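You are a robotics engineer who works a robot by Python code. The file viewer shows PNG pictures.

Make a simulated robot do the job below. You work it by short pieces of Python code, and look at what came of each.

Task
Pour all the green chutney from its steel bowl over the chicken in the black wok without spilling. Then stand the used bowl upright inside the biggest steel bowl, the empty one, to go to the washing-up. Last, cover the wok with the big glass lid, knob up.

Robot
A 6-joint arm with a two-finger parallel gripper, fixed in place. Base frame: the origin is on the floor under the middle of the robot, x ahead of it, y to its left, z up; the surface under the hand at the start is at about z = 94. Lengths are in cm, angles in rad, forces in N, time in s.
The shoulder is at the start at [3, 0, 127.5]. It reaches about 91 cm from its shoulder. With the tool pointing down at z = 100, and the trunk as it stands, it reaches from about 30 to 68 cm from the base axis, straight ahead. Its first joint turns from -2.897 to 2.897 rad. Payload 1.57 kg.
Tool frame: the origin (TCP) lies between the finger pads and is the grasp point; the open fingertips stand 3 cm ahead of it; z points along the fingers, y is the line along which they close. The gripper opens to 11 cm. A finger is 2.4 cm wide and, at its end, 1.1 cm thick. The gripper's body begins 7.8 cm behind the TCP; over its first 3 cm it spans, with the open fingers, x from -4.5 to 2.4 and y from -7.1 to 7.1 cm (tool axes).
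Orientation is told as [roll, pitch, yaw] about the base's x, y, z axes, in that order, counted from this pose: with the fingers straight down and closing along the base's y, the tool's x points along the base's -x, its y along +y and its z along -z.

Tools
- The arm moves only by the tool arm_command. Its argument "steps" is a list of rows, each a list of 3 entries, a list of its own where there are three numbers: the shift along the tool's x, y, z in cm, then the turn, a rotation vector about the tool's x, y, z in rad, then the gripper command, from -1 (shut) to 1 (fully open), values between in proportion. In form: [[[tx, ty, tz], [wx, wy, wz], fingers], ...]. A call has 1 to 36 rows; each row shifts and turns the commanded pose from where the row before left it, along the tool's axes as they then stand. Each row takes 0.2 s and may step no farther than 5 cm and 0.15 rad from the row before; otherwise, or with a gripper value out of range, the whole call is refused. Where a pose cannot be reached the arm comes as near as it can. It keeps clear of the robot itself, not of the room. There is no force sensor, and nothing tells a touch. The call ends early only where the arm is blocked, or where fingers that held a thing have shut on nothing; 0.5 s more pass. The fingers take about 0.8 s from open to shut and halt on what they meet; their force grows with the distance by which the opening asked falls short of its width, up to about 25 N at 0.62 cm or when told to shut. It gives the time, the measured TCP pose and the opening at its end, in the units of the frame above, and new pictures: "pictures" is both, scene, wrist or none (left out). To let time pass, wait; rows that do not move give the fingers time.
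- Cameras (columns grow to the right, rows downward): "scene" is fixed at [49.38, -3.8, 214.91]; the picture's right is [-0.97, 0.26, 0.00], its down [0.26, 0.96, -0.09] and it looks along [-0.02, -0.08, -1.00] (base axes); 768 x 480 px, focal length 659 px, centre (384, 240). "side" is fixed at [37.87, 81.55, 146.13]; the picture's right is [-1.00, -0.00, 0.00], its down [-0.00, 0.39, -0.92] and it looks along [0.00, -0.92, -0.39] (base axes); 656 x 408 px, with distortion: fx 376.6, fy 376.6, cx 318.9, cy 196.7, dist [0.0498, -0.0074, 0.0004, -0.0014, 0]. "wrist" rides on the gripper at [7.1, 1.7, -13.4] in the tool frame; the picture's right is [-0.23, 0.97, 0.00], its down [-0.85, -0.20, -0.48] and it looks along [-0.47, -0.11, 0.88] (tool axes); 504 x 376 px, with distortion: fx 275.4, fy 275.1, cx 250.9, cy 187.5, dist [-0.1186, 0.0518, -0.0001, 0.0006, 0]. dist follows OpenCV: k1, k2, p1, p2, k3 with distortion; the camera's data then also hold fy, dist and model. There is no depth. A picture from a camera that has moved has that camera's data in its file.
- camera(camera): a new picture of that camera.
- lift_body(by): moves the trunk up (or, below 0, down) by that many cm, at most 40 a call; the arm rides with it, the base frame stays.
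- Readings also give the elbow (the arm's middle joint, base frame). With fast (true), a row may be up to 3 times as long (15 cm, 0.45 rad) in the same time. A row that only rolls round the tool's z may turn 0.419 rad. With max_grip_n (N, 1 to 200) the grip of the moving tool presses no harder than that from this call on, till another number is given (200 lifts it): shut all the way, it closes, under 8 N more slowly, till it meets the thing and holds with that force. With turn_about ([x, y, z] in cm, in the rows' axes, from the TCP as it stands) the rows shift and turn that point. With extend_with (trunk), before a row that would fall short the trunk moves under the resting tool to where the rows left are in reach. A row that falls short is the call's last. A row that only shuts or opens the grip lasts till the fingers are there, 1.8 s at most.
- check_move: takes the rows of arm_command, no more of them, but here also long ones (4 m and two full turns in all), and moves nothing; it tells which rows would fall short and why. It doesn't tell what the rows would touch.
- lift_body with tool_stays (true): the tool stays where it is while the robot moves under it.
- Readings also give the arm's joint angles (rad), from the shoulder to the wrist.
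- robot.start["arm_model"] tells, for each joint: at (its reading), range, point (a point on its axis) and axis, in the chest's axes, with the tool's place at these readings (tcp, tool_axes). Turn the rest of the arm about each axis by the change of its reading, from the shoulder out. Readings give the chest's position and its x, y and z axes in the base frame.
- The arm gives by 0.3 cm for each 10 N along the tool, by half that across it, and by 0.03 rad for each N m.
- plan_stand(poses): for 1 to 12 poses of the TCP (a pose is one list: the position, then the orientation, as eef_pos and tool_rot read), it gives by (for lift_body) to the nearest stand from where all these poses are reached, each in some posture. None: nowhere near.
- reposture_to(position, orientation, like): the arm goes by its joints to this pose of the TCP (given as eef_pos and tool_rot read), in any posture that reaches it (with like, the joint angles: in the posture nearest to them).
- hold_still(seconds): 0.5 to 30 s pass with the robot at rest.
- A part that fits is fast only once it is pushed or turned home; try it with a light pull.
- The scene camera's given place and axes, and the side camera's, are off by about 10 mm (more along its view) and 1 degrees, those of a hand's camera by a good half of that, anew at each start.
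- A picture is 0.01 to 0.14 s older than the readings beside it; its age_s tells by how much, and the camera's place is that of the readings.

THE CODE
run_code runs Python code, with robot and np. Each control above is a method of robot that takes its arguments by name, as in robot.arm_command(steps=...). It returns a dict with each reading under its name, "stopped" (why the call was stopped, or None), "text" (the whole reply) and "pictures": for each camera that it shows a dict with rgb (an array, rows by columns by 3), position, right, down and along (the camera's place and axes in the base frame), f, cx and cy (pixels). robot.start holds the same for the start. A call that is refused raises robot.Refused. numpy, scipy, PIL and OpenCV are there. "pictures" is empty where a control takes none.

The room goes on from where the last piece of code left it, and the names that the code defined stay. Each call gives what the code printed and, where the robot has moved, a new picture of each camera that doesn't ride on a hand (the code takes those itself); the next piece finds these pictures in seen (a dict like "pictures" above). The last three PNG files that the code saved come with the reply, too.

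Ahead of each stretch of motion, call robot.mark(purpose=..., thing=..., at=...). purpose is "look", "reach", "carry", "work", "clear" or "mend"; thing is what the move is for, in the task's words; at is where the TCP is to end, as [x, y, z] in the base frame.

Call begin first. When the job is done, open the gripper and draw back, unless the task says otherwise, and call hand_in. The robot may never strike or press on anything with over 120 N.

Request:
begin()

```text
The code runs in /workdir/runs/start0.
time: 0.0
eef_pos: [44.85, -30.56, 136.04]
tool_rot: [-0.001, 0.0, 0.001]
grip_width: 10.98
joint angles: [0.632, 0.522, 0.0, 1.011, -0.644, 1.965, -1.274]
elbow: [19.39, -12.0, 155.54]
trunk travel left (down, up): [-26.8, 32.2]
chest position: [0.13, 0.05, 127.56]
chest axes: [[1.0, -0.0002, 0.0], [0.0002, 1.0, 0.0], [0.0, 0.0, 1.0]]
at 0 s; pictures: scene, side
```

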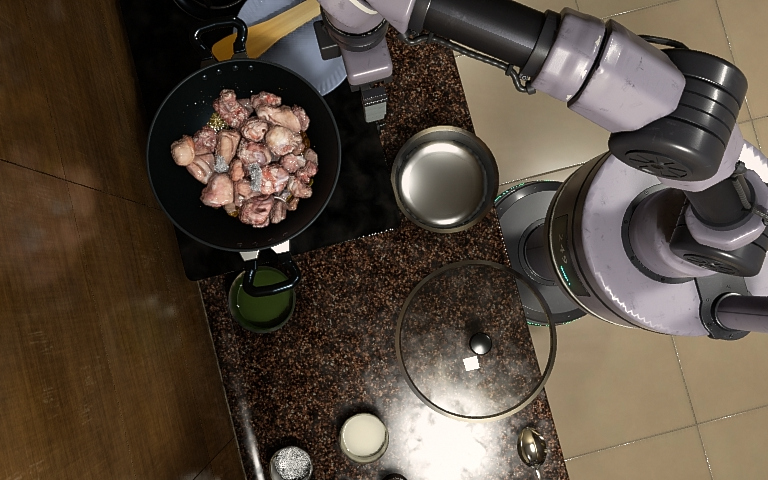

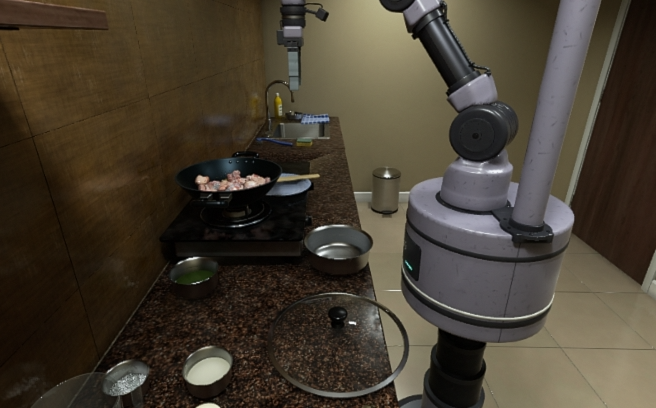

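```python
import cv2
from PIL import Image
s=robot.start
for k,v in s.items():
    if k!='pictures': print(k, v)
for k,v in s['pictures'].items():
    print(k,{a:b for a,b in v.items() if a!='rgb'})
w=robot.camera(camera='wrist')
print(w['text'])
print({a:b for a,b in w['pictures']['wrist'].items() if a!='rgb'})
def save(img,name,box=None,k=1):
    if box: img=img[box[1]:box[3],box[0]:box[2]]
    Image.fromarray(cv2.resize(np.ascontiguousarray(img),None,fx=k,fy=k,interpolation=cv2.INTER_CUBIC)).save(name)
SC0=s['pictures']['scene'];SD0=s['pictures']['side'];W0=w['pictures']['wrist']
save(SC0['rgb'],'a.png',None,2)
save(SD0['rgb'],'b.png',(100,130,430,408),4)
save(W0['rgb'],'c.png',None,2)
```

```text
stopped None
text time: 0.0
eef_pos: [44.85, -30.56, 136.04]
tool_rot: [-0.001, 0.0, 0.001]
grip_width: 10.98
joint angles: [0.632, 0.522, 0.0, 1.011, -0.644, 1.965, -1.274]
elbow: [19.39, -12.0, 155.54]
trunk travel left (down, up): [-26.8, 32.2]
chest position: [0.13, 0.05, 127.56]
chest axes: [[1.0, -0.0002, 0.0], [0.0002, 1.0, 0.0], [0.0, 0.0, 1.0]]
time 0.0
eef_pos [44.85, -30.56, 136.04]
tool_rot [-0.001, 0.0, 0.001]
grip_width 10.98
joint angles [0.632, 0.522, 0.0, 1.011, -0.644, 1.965, -1.274]
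elbow [19.39, -12.0, 155.54]
trunk travel left (down, up) [-26.8, 32.2]
chest position [0.13, 0.05, 127.56]
chest axes [[1.0, -0.0002, 0.0], [0.0002, 1.0, 0.0], [0.0, 0.0, 1.0]]
arm_model {'at': [0.63129, 0.52133, 0.0, 1.01107, -0.6435, 1.96559, -1.27444], 'range': [[-2.86234, 2.86234], [-1.46608, 2.05949], [0.0, 0.0], [0.03491, 2.56563], [-2.86234, 2.86234], [-2.86234, 2.86234], [-3.00197, 3.00197]], 'point': [[3.0, 0.0, -16.19], [3.0, 0.0, 0.0], [7.14, -3.03, 8.93], [19.36, -11.96, 27.94], [27.42, -17.85, 31.98], [44.8, -30.56, 32.8], [44.8, -30.55, 25.8]], 'axis': [[0.0, 0.0, -1.0], [0.5901, 0.8073, 0.0], [0.0, 0.0, 0.0], [0.5901, 0.8073, 0.0], [0.8067, -0.5897, 0.0383], [0.8284, 0.2526, -0.5], [0.0002, 0.0001, -1.0]], 'slides': [False, False, False, False, False, False, False], 'tcp': [44.81, -30.55, 8.5], 'tool_axes': [[-1.0, 0.0004, -0.0002], [0.0004, 1.0, 0.0001], [0.0002, 0.0001, -1.0]]}
scene {'position': array([ 49.38,  -3.8 , 214.91]), 'right': array([-0.9666,  0.2563,  0.    ]), 'down': array([ 0.2553,  0.9629, -0.087 ]), 'along': array([-0.0223, -0.0841, -0.9962]), 'f': 659.4, 'cx': 384.0, 'cy': 240.0, 'age_s': 0.041}
wrist {'position': array([ 37.59, -28.92, 149.38]), 'right': array([ 2.288e-01,  9.735e-01, -8.000e-04]), 'down': array([ 0.8545, -0.2003,  0.4793]), 'along': array([ 0.4664, -0.1103, -0.8777]), 'f': 275.4, 'cx': 250.9, 'cy': 187.5, 'fy': 275.1, 'dist': array([-1.186e-01,  5.180e-02, -1.000e-04,  6.000e-04,  0.000e+00]), 'model': 'radial', 'age_s': 0.043}
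side {'position': array([ 37.87,  81.55, 146.13]), 'right': array([-1.    , -0.0018,  0.    ]), 'down': array([-7.000e-04,  3.926e-01, -9.197e-01]), 'along': array([ 0.0016, -0.9197, -0.3926]), 'f': 376.6, 'cx': 318.9, 'cy': 196.7, 'fy': 376.6, 'dist': array([ 0.0498, -0.0074,  0.0004, -0.0014,  0.    ]), 'model': 'radial', 'age_s': 0.037}
taken
{'position': array([ 37.59, -28.92, 149.38]), 'right': array([ 2.288e-01,  9.735e-01, -8.000e-04]), 'down': array([ 0.8545, -0.2003,  0.4793]), 'along': array([ 0.4664, -0.1103, -0.8777]), 'f': 275.4, 'cx': 250.9, 'cy': 187.5, 'fy': 275.1, 'dist': array([-1.186e-01,  5.180e-02, -1.000e-04,  6.000e-04,  0.000e+00]), 'model': 'radial', 'age_s': 0.043}
at 0 s; pictures: a.png, b.png, c.png
```

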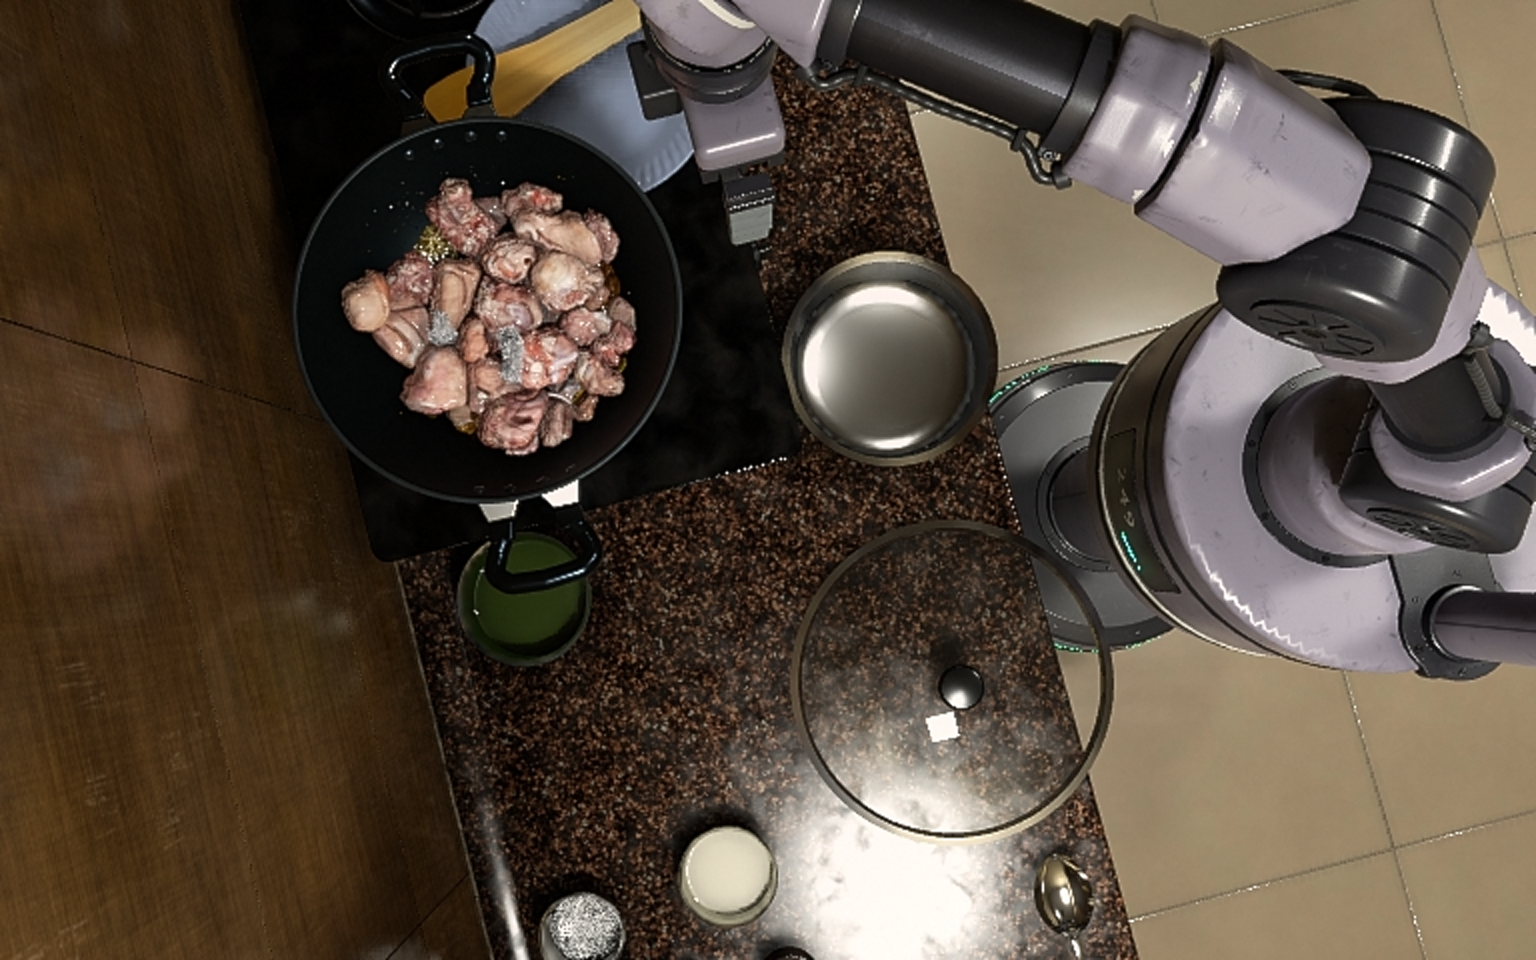

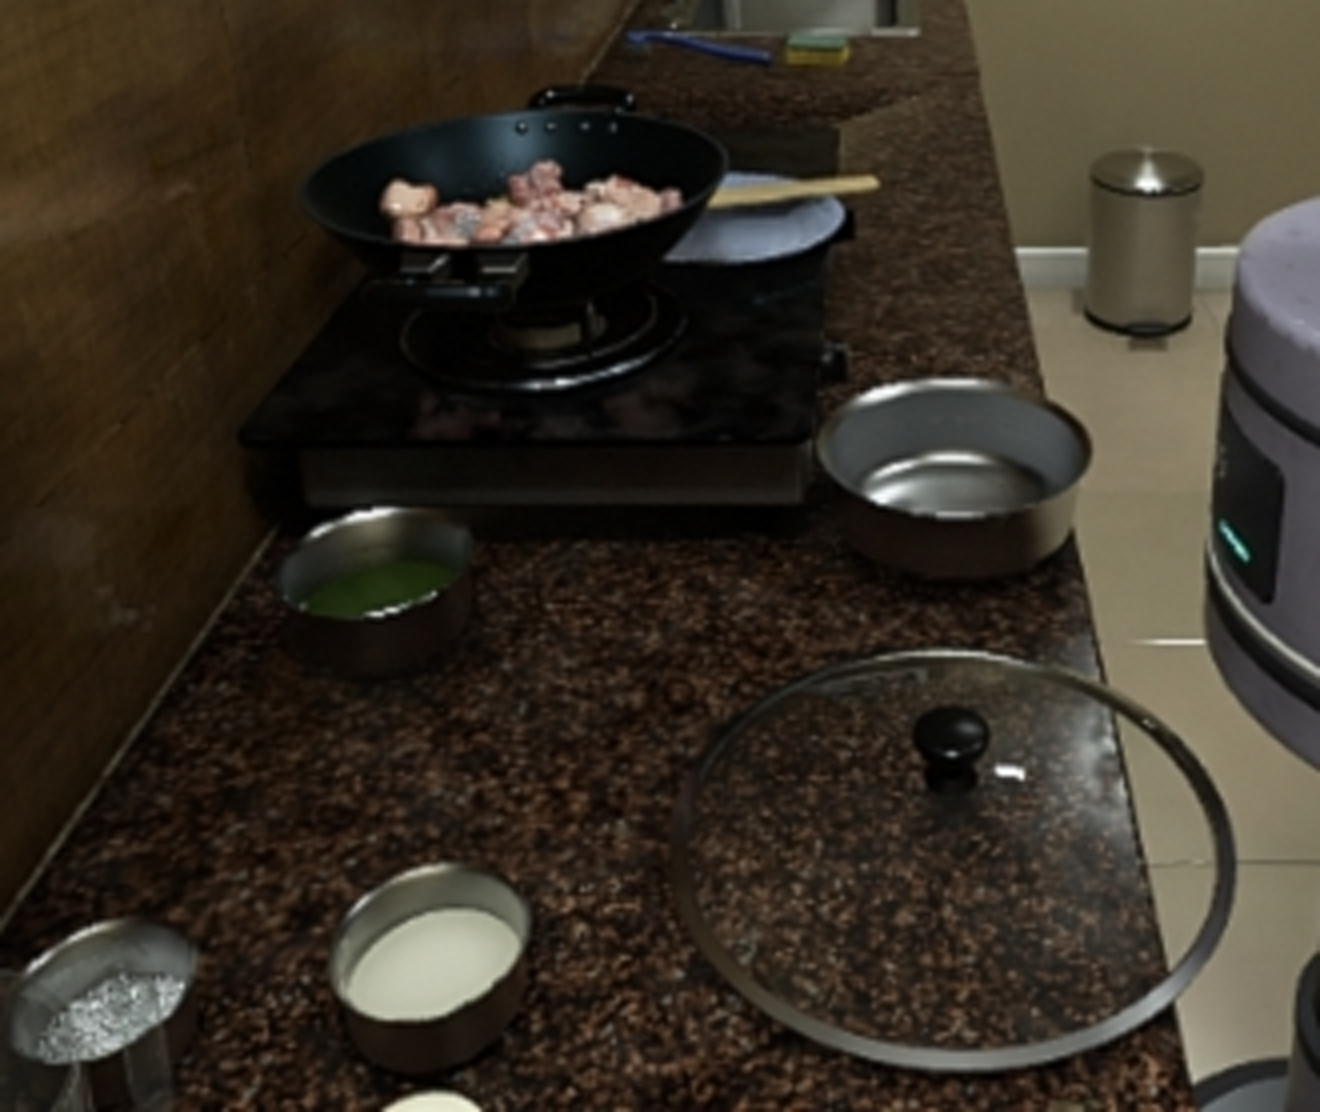

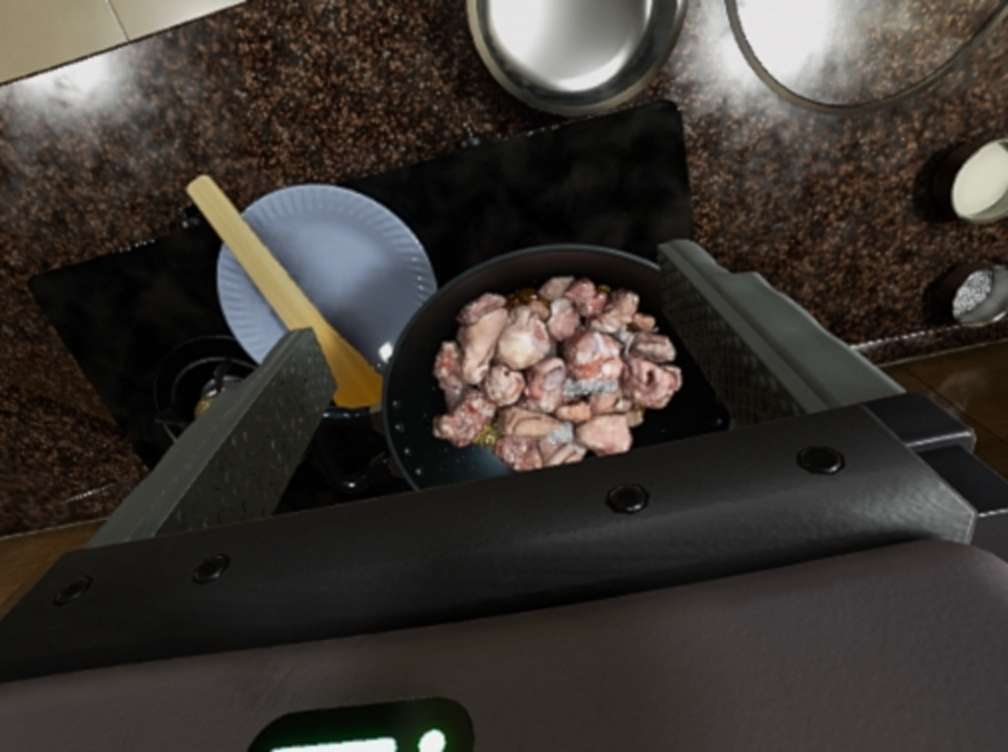

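```python
from scipy.spatial.transform import Rotation as Rot
from scipy.optimize import least_squares
def avg(cam,n=6):
    ims=[]
    for i in range(n):
        p=robot.camera(camera=cam)['pictures'][cam]; ims.append(p['rgb'].astype(float))
    p=dict(p); p['rgbf']=np.mean(ims,0); p['rgb']=p['rgbf'].round().astype(np.uint8); return p
SC0=avg('scene');SD0=avg('side');W0=avg('wrist')
def Kd(c):
    K=np.array([[c['f'],0,c['cx']],[0,c.get('fy',c['f']),c['cy']],[0,0,1.]]); return K,np.array(c.get('dist',np.zeros(5)),float)
def RC(c):
    R=np.array([c['right'],c['down'],c['along']],float); u,_,vt=np.linalg.svd(R); return u@vt
def proj(c,P):
    P=np.atleast_2d(np.array(P,float)); K,d=Kd(c); Q=(P-c['position'])@RC(c).T
    return cv2.projectPoints(Q,np.zeros(3),np.zeros(3),K,d)[0][:,0]
def ray(c,uv):
    K,d=Kd(c); uv=np.atleast_2d(np.array(uv,float))
    n=cv2.undistortPointsIter(uv[:,None],K,d,None,None,(3,50,1e-9))[:,0]
    v=np.c_[n,np.ones(len(n))]@RC(c); return v/np.linalg.norm(v,axis=1,keepdims=True)
def onz(c,uv,z):
    v=ray(c,uv); return c['position']+v*((z-c['position'][2])/v[:,2])[:,None]
def tri(obs):
    A=np.zeros((3,3));b=np.zeros(3)
    for c,uv in obs:
        v=ray(c,uv)[0];M=np.eye(3)-np.outer(v,v);A+=M;b+=M@c['position']
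    P=np.linalg.solve(A,b); return P,[np.round(proj(c,P)[0]-uv,1) for c,uv in obs]
def zoom(c,name,box,k,gamma=0.6,curves=(),grid=10):
    img=c.get('rgbf',c['rgb'].astype(float))[box[1]:box[3],box[0]:box[2]]
    img=cv2.resize(img,None,fx=k,fy=k,interpolation=cv2.INTER_CUBIC)
    img=np.ascontiguousarray((255*(np.clip(img,0,255)/255)**gamma).astype(np.uint8))
    if grid:
        for x in range((box[0]//grid+1)*grid,box[2],grid):
            X=int((x-box[0]+.5)*k); cv2.line(img,(X,0),(X,8),(255,255,0),1); cv2.putText(img,str(x),(X-12,20),0,0.38,(255,255,0),1)
        for y in range((box[1]//grid+1)*grid,box[3],grid):
            Y=int((y-box[1]+.5)*k); cv2.line(img,(0,Y),(8,Y),(255,255,0),1); cv2.putText(img,str(y),(10,Y+4),0,0.38,(255,255,0),1)
            for x in range((box[0]//grid+1)*grid,box[2],grid):
                cv2.circle(img,(int((x-box[0]+.5)*k),Y),1,(0,255,255),-1)
    cols=[(255,0,0),(0,255,0),(0,128,255),(255,0,255),(255,255,0)]
    for i,P in enumerate(curves):
        for u,v in proj(c,P):
            if abs(u)<5000 and abs(v)<5000: cv2.circle(img,(int((u-box[0]+.5)*k),int((v-box[1]+.5)*k)),1,cols[i%5],-1)
    Image.fromarray(img).save(name)
def circ(x,y,z,r,n=90):
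    t=np.linspace(0,2*np.pi,n,endpoint=False); return np.c_[x+r*np.cos(t),y+r*np.sin(t),np.full(n,z)]
zoom(SC0,'a.png',(205,230,325,345),8)
zoom(SD0,'b.png',(150,235,250,315),10)
zoom(SD0,'c.png',(160,140,300,240),8)
```

```text
at 0 s; pictures: a.png, b.png, c.png
```

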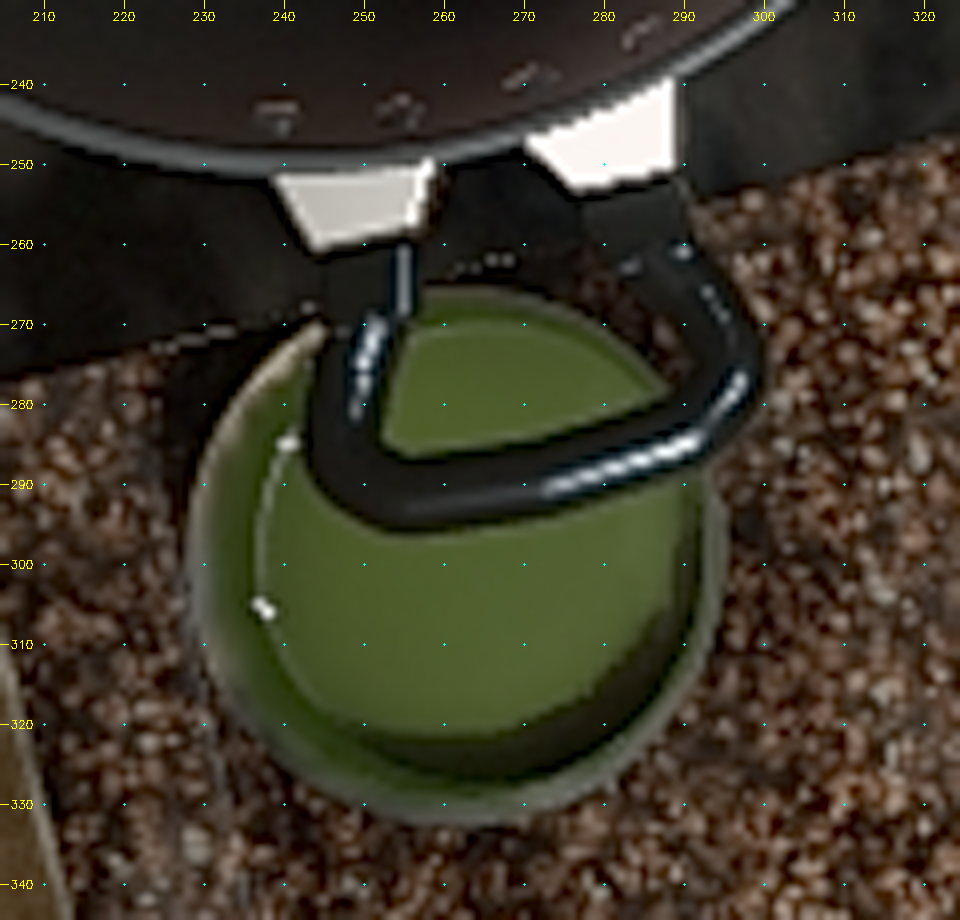

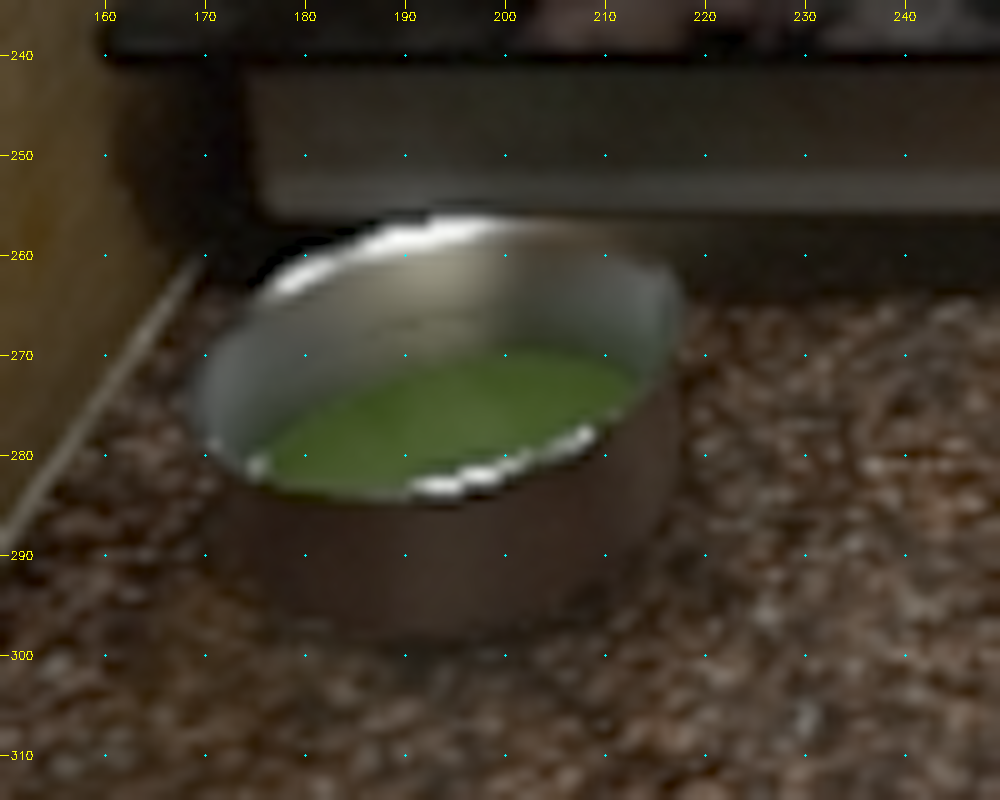

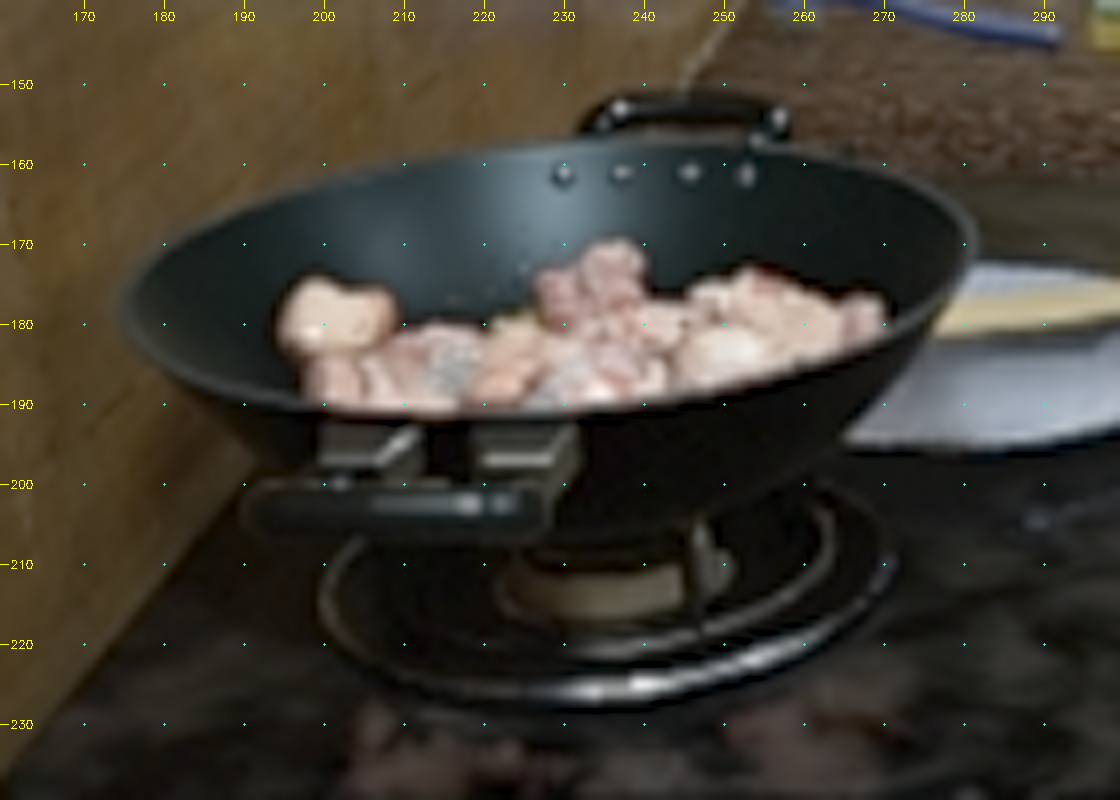

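```python
zoom(SC0,'a.png',(380,115,570,430),4,grid=20)
zoom(SD0,'b.png',(255,215,420,405),6)
zoom(SC0,'c.png',(135,5,355,300),4,grid=20)
```

```text
at 0 s; pictures: a.png, b.png, c.png
```

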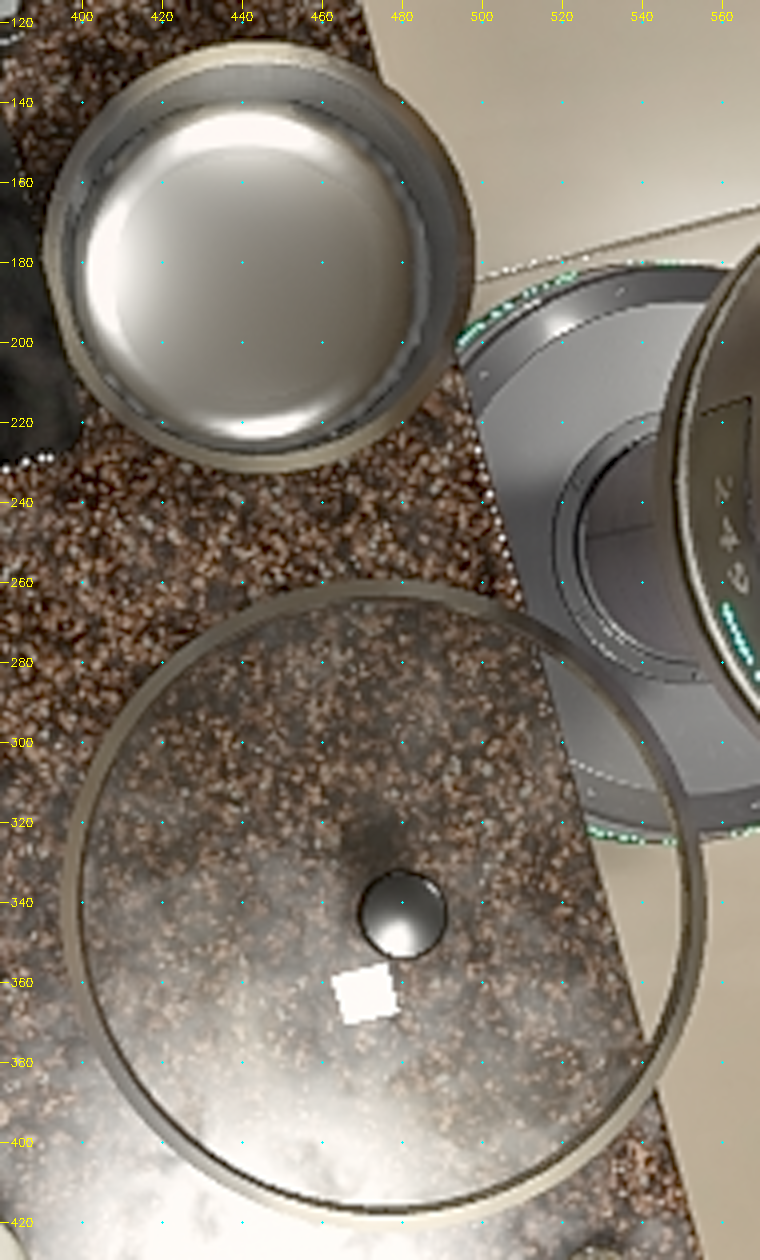

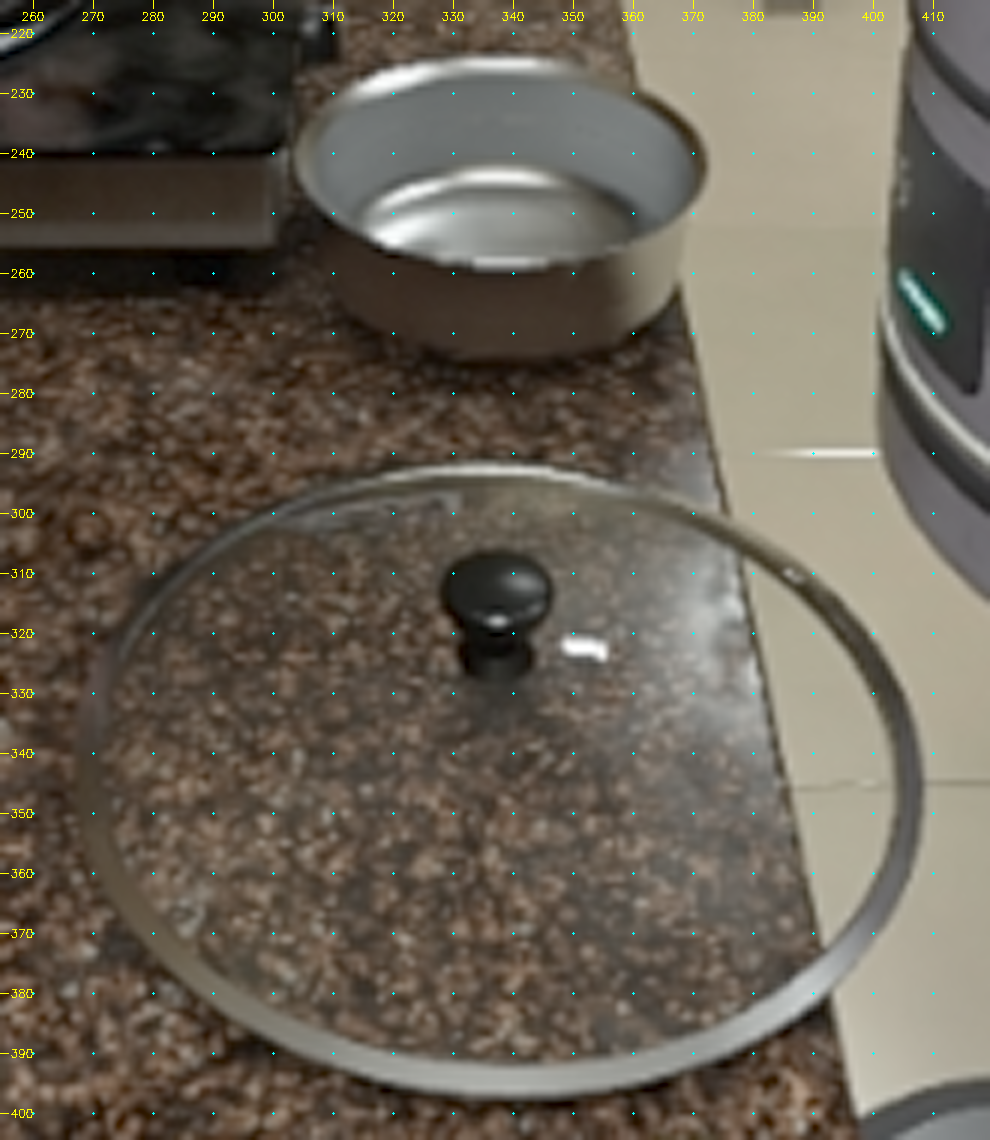

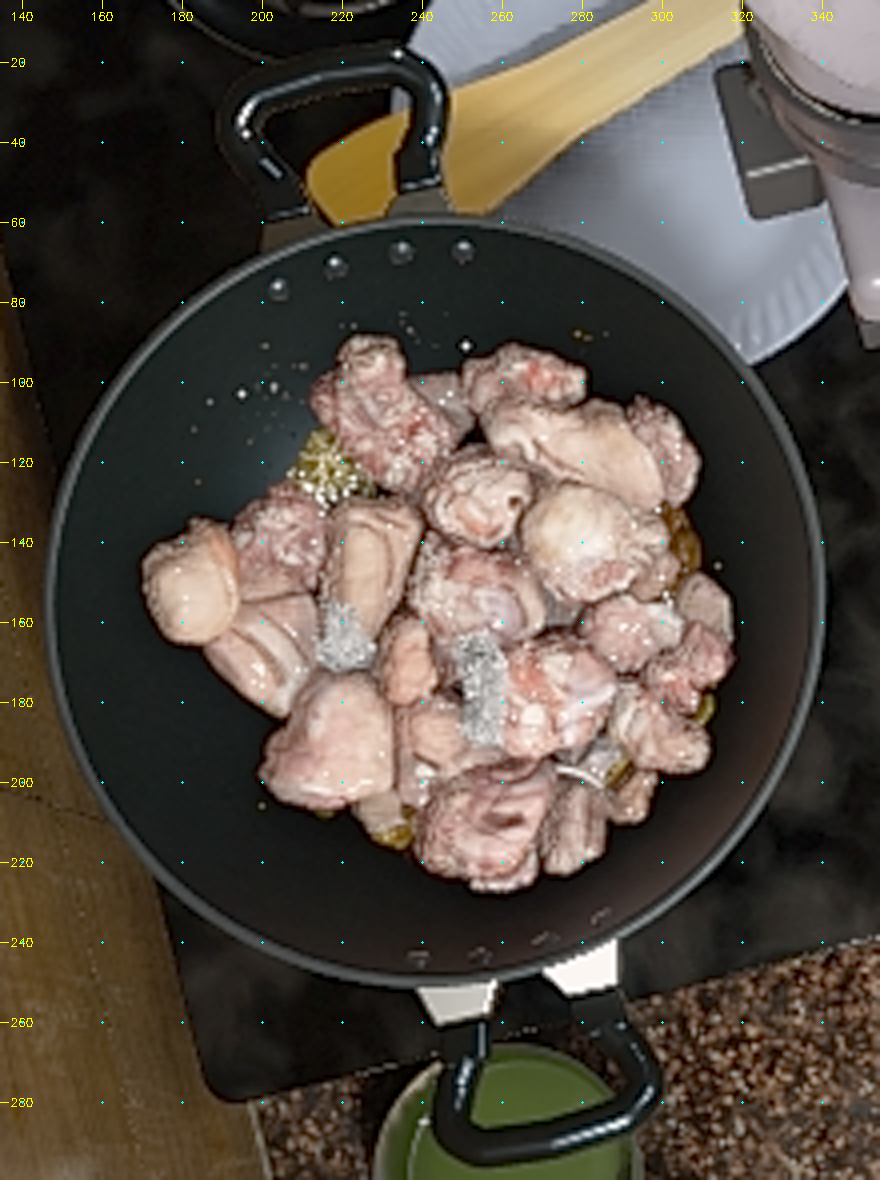

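```python
zoom(W0,'a.png',(170,0,504,260),4,grid=20)
zoom(SD0,'b.png',(255,0,345,100),9)
zoom(SC0,'c.png',(300,0,420,135),7)
```

```text
at 0 s; pictures: a.png, b.png, c.png
```

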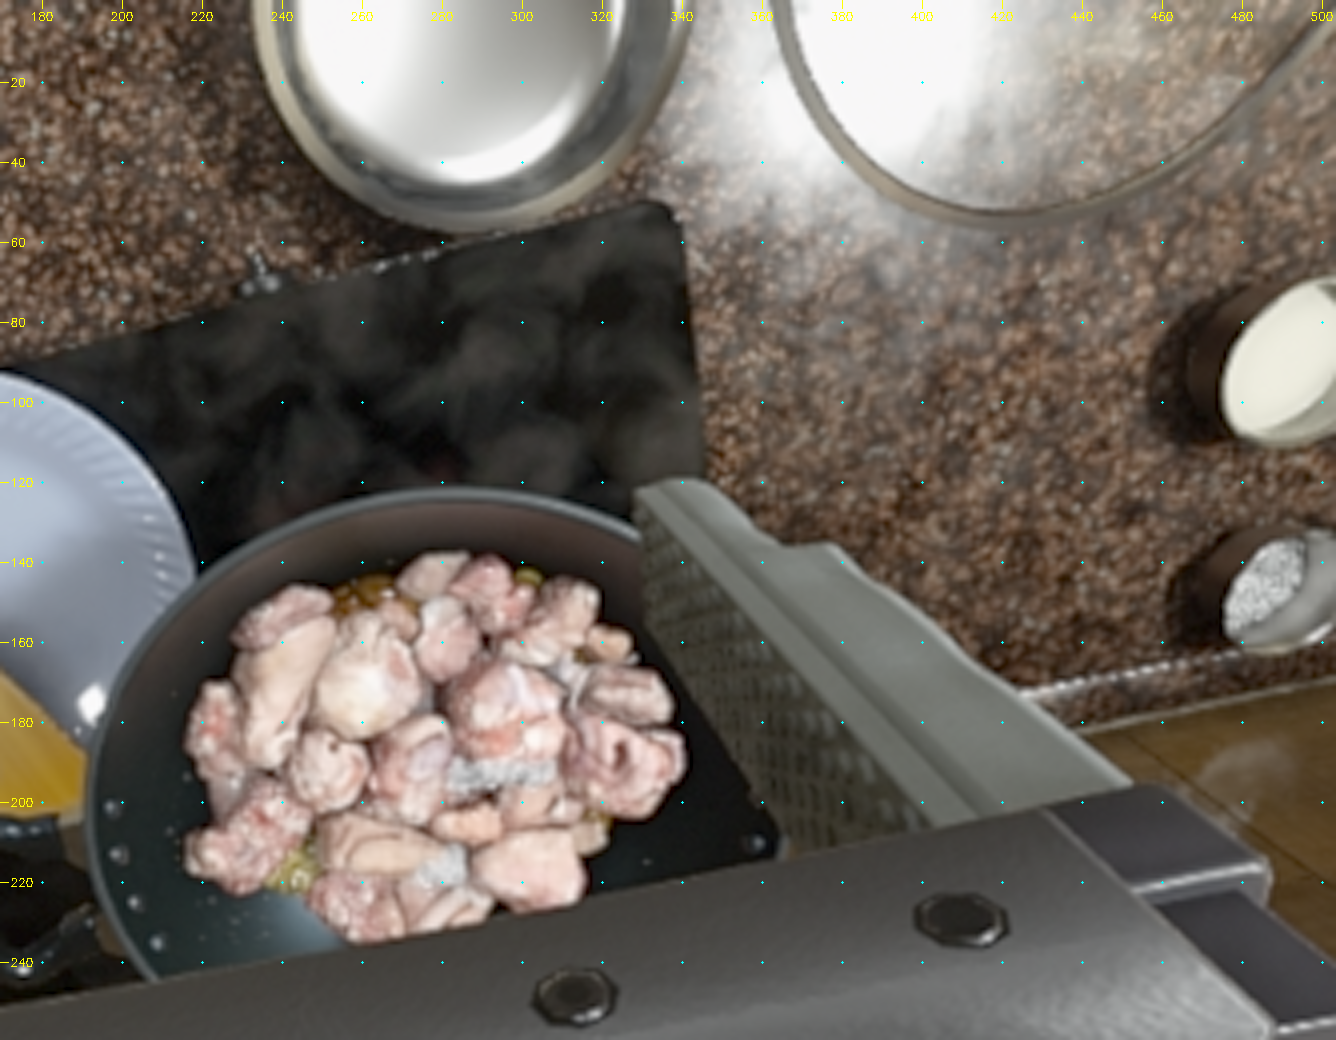

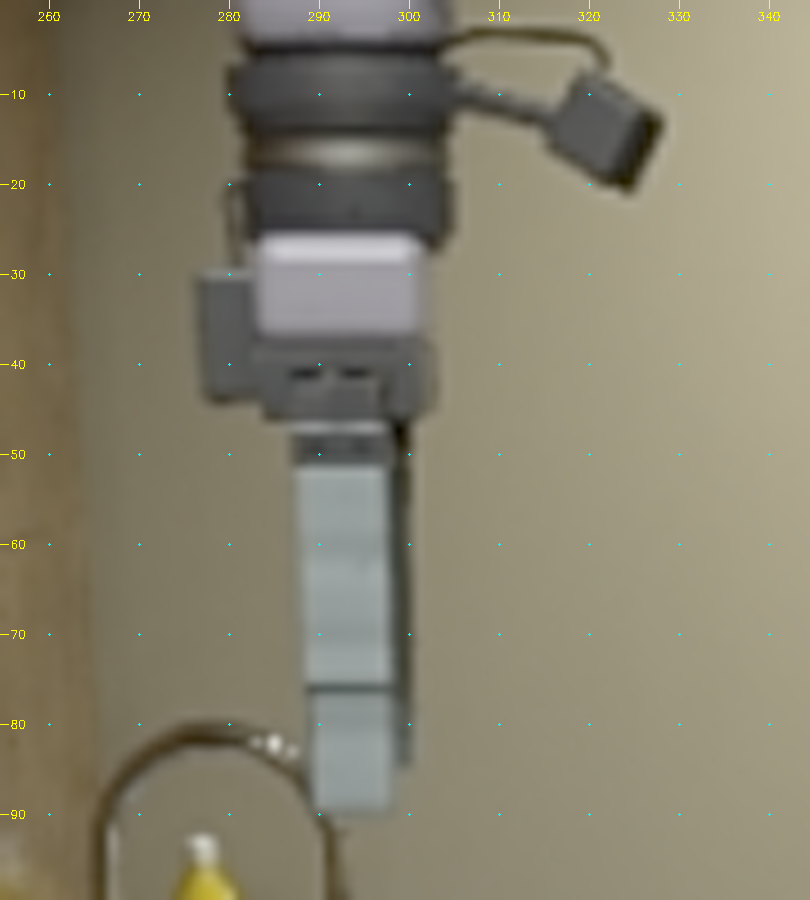

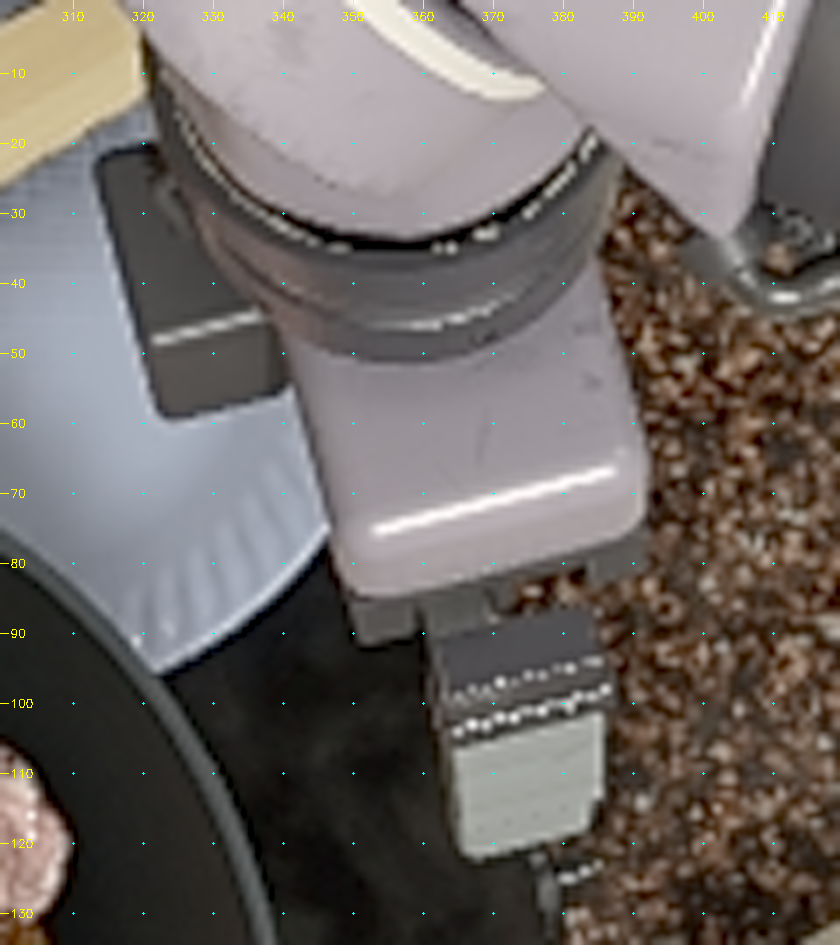

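```python
def zp(pts,o,k): return np.array(pts,float).reshape(-1,2)/k+np.array(o)-0.5
def Rtool(rpy): return Rot.from_euler('xyz',rpy).as_matrix()@np.diag([-1.,1,-1])
SC0['kind']='scene';SD0['kind']='side';W0['kind']='wrist'
CO=[] # circle obs
CO+= [('chut',SC0,zp([(187,560),(195,470),(240,385),(310,325),(470,285),(560,300),(640,360),(715,480),(728,550),(710,650),(650,745),(560,810),(460,827),(350,803),(260,740),(205,660)],(205,230),8)),
('chut',SD0,zp([(188,400),(205,340),(270,275),(360,232),(480,212),(580,222),(660,260),(686,310),(660,385),(590,445),(480,488),(380,502),(270,490),(210,455)],(150,235),10)),
('wok',SD0,zp([(120,305),(160,245),(260,195),(400,160),(560,140),(700,137),(850,155),(940,190),(978,245),(950,300),(880,345),(760,390),(620,412),(450,421),(300,410),(190,378),(135,340)],(160,140),8)),
('wok',SC0,zp([(45,600),(75,450),(170,315),(300,237),(440,214),(580,240),(700,315),(790,440),(826,600),(795,760),(700,890),(560,970),(430,988),(290,960),(160,875),(75,750)],(135,5),4)),
('wok',W0,zp([(85,810),(100,700),(190,582),(300,517),(450,487),(560,497),(630,520),(95,890),(140,975)],(170,0),4)),
('big',SC0,zp([(43,258),(75,145),(160,66),(260,41),(370,72),(445,150),(475,258),(450,360),(370,443),(260,473),(150,443),(75,370)],(380,115),4)),
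('big',SD0,zp([(293,160),(320,108),(400,68),(500,56),(600,70),(680,112),(708,165),(680,220),(600,258),(500,270),(400,254),(320,210)],(255,215),6)),
('big',W0,zp([(252,10),(265,90),(310,165),(390,218),(480,233),(570,205),(640,140),(685,50)],(170,0),4)),
('lid',SC0,zp([(61,900),(95,760),(200,635),(380,579),(520,610),(650,720),(706,900),(660,1080),(540,1190),(385,1229),(200,1168),(100,1055)],(380,115),4)),
('lid',SD0,zp([(78,770),(110,630),(220,535),(350,480),(500,461),(650,487),(800,565),(890,670),(924,790),(890,920),(800,1015),(660,1080),(510,1100),(350,1078),(200,1000),(110,890)],(255,215),6)),
('lid',W0,zp([(775,10),(800,105),(880,193),(1010,228),(1130,200),(1240,135),(1330,35)],(170,0),4))]
PO=[]
for i,(a,b,c) in enumerate(zip(zp([(279,289),(336,267),(402,252),(463,251)],(135,5),4),zp([(563,174),(622,173),(690,172),(746,175)],(160,140),8),zp([(157,942),(135,903),(119,853),(112,808)],(170,0),4))):
    PO+=[(f'r{i}',SC0,a),(f'r{i}',SD0,b),(f'r{i}',W0,c)]
PO+=[('knob',SC0,zp((402,914),(380,115),4)[0]),('knob',SD0,zp((497,592),(255,215),6)[0])]
KO=[(SD0,[44.85,-23.97,133.04],zp((351,810),(255,0),9)[0],0.7),(SD0,[43.65,-36.05,133.04],zp((411,768),(255,0),9)[0],1.),(SC0,[44.85,-23.97,133.04],zp((525,849),(300,0),7)[0],1.5)]
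C0={'chut':[70,5,99,5.9],'wok':[65,-20,117,14.5],'big':[34,-20,100,9.5],'lid':[35,8,95,14.7]}
CAL={k:np.zeros(6) for k in ['scene','side','wrist']}
def cor(c,cal=None):
    cal=cal or CAL; d=cal[c['kind']]; R=RC(c); c2=dict(c)
    c2['position']=c['position']+R.T@d[:3]; R2=Rot.from_rotvec(d[3:]).as_matrix()@R
    c2['right'],c2['down'],c2['along']=R2; return c2
def BA():
    global CAL,CI,PT
    cn=sorted({o[0] for o in CO}); pn=sorted({o[0] for o in PO})
    x0=np.r_[np.zeros(18),np.ravel([C0[n] for n in cn]),np.ravel([tri([(c,uv) for m,c,uv in PO if m==n])[0] for n in pn])]
    def un(x):
        cal={k:x[6*i:6*i+6] for i,k in enumerate(['scene','side','wrist'])}
        ci={n:x[18+4*i:22+4*i] for i,n in enumerate(cn)}; o=18+4*len(cn)
        return cal,ci,{n:x[o+3*i:o+3*i+3] for i,n in enumerate(pn)}
    def f(x,v=False):
        cal,ci,pt=un(x); r=[]
        for k in cal:
            s=0.55 if k=='wrist' else 1
            r.append(cal[k]/(s*np.array([.7,.7,1.3,.012,.012,.012])))
        for n,c,uv in CO:
            c2=cor(c,cal); X,Y,Z,Rr=ci[n]; P=onz(c2,uv,Z); t=np.arctan2(P[:,1]-Y,P[:,0]-X)
            q=proj(c2,np.c_[X+Rr*np.cos(t),Y+Rr*np.sin(t),t*0+Z]); q2=proj(c2,np.c_[X+Rr*np.cos(t+.01),Y+Rr*np.sin(t+.01),t*0+Z])
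            d=q2-q; d/=np.linalg.norm(d,axis=1,keepdims=True); e=(uv-q)[:,0]*d[:,1]-(uv-q)[:,1]*d[:,0]
            r.append(e/(1.5 if n=='lid' else .8))
            if v: print(n,c['kind'],'mean %.2f rms %.2f'%(e.mean(),np.sqrt((e**2).mean())))
        for n,c,uv in PO:
            e=proj(cor(c,cal),pt[n])[0]-uv; r.append(e/.6)
        for c,P,uv,sg in KO:
            e=proj(cor(c,cal),P)[0]-uv; r.append(e/sg)
            if v: print('known',c['kind'],e.round(1))
        return np.concatenate(r)
    sol=least_squares(f,x0,x_scale='jac'); f(sol.x,True); CAL,CI,PT=un(sol.x)
    sd=un(np.sqrt(np.diag(np.linalg.inv(sol.jac.T@sol.jac))))
    for d,e in zip((CAL,CI,PT),sd):
        for k in d: print(k,d[k].round(3),'+-',e[k].round(3))
np.set_printoptions(suppress=True,linewidth=160)
BA()
```

```text
chut scene mean 0.09 rms 0.38
chut side mean -0.31 rms 0.60
wok side mean 0.09 rms 0.30
wok scene mean 0.03 rms 0.66
wok wrist mean -0.16 rms 0.58
big scene mean 0.18 rms 0.33
big side mean -0.26 rms 0.34
big wrist mean -0.12 rms 0.44
lid scene mean 0.09 rms 0.34
lid side mean -0.04 rms 0.42
lid wrist mean -0.11 rms 0.85
known side [0.1 0. ]
known side [ 0.1 -0.8]
known scene [-0.6  0. ]
scene [ 0.041 -0.129 -1.078  0.022 -0.006  0.004] +- [0.439 0.47  0.765 0.005 0.004 0.005]
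side [ 0.392 -0.828 -0.114  0.004  0.003  0.003] +- [0.488 0.44  0.957 0.004 0.004 0.004]
wrist [ 0.059  0.233  0.363 -0.002  0.003 -0.006] +- [0.283 0.23  0.272 0.004 0.005 0.004]
big [ 32.049 -20.33   88.457  10.611] +- [0.243 0.299 0.484 0.102]
chut [72.387 -6.663 87.028  6.613] +- [0.354 0.353 0.497 0.069]
lid [33.459 12.287 81.665 16.351] +- [0.312 0.447 0.569 0.162]
wok [ 65.848 -30.319 107.1    16.314] +- [0.262 0.276 0.326 0.152]
knob [33.558 12.245 88.084] +- [0.297 0.436 0.511]
r0 [ 69.351 -45.182 105.811] +- [0.316 0.381 0.408]
r1 [ 66.807 -45.497 105.795] +- [0.298 0.379 0.408]
r2 [ 63.889 -45.372 105.823] +- [0.278 0.374 0.406]
r3 [ 61.363 -44.779 105.91 ] +- [0.26  0.367 0.404]
at 0 s; pictures: none, as the robot has not moved
```

```python
sc,sd,w0=cor(SC0),cor(SD0),cor(W0)
print('wall base',onz(sc,[(199,282),(243,478)],81),onz(sd,[(169,261),(150,288)],81))
print('counter edge',onz(sc,[(456,58),(568,478)],81))
print('handle',tri([(sc,zp((560,470),(205,230),8)[0]),(sd,zp((395,508),(160,140),8)[0])]))
print('handle outline',onz(sc,zp([(305,440),(390,533),(580,510),(720,460),(767,360)],(205,230),8),107))
print('stove corner',tri([(sc,(189,280)),(sd,(160,239))]),tri([(sc,(399,227)),(sd,(303,239)),(w0,(337,50))]))
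for z in [83,83.5,84,84.5]:
    print(z,onz(sc,zp([(255,560),(675,520),(460,738),(480,320)],(205,230),8),z).round(1).tolist(), onz(sd,zp((500,350),(150,235),10),z))
x,y,z,r=CI['chut']
zoom(sd,'a.png',(150,235,250,315),10,0.5,[circ(x,y,z,r),circ(x,y,81,5),circ(x,y,82,5.8),circ(x,y,83.3,5.8)])
x,y,z,r=CI['big']; kx,ky,kz=PT['knob']
zoom(sd,'b.png',(290,215,390,340),9,0.5,[circ(x,y,z,r),circ(x,y,81,8.5),circ(x,y,82,9.5),circ(kx,ky,kz,2.15),circ(kx,ky,85.3,1.5)])
zoom(sd,'c.png',(0,0,656,408),2,0.6,grid=0)
```

```text
wall base [[ 84.95228061 -13.31710854  81.        ]
 [ 85.66187661  26.97091931  81.        ]] [[ 85.00711013 -20.15743572  81.        ]
 [ 85.18476811  -6.539073    81.        ]]
counter edge [[ 22.06423406 -45.18093432  81.        ]
 [ 22.635136    43.57382852  81.        ]]
handle (array([ 66.29381571,  -7.37193411, 106.81106936]), [array([ 0.3, -0.2]), array([-0.3, -0. ])])
handle outline [[ 71.24947035  -9.27515557 107.        ]
 [ 70.0175614   -6.98063788 107.        ]
 [ 66.12660953  -6.45035968 107.        ]
 [ 63.09116014  -6.71737016 107.        ]
 [ 61.65167489  -8.46681944 107.        ]]
stove corner (array([ 83.4053447 , -13.36199168,  92.7958036 ]), [array([ 0.7, -0.4]), array([-0.6, -0. ])]) (array([ 42.84068289, -13.25572045,  92.7697967 ]), [array([ 1.5, -1.7]), array([-1.2,  0.4]), array([ 0.9, -0.2])])
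83 [[78.0, -7.9, 83.0], [67.6, -6.2, 83.0], [74.1, -2.3, 83.0], [71.1, -12.3, 83.0]] [[ 73.01835384 -12.53037002  83.        ]]
83.5 [[77.9, -7.9, 83.5], [67.5, -6.2, 83.5], [74.0, -2.3, 83.5], [71.0, -12.3, 83.5]] [[ 72.7404177  -11.79635994  83.5       ]]
84 [[77.8, -7.8, 84.0], [67.4, -6.2, 84.0], [73.9, -2.3, 84.0], [70.9, -12.2, 84.0]] [[ 72.46248156 -11.06234986  84.        ]]
84.5 [[77.7, -7.8, 84.5], [67.4, -6.2, 84.5], [73.8, -2.3, 84.5], [70.9, -12.2, 84.5]] [[ 72.18454542 -10.32833978  84.5       ]]
at 0 s; pictures: a.png, b.png, c.png
```

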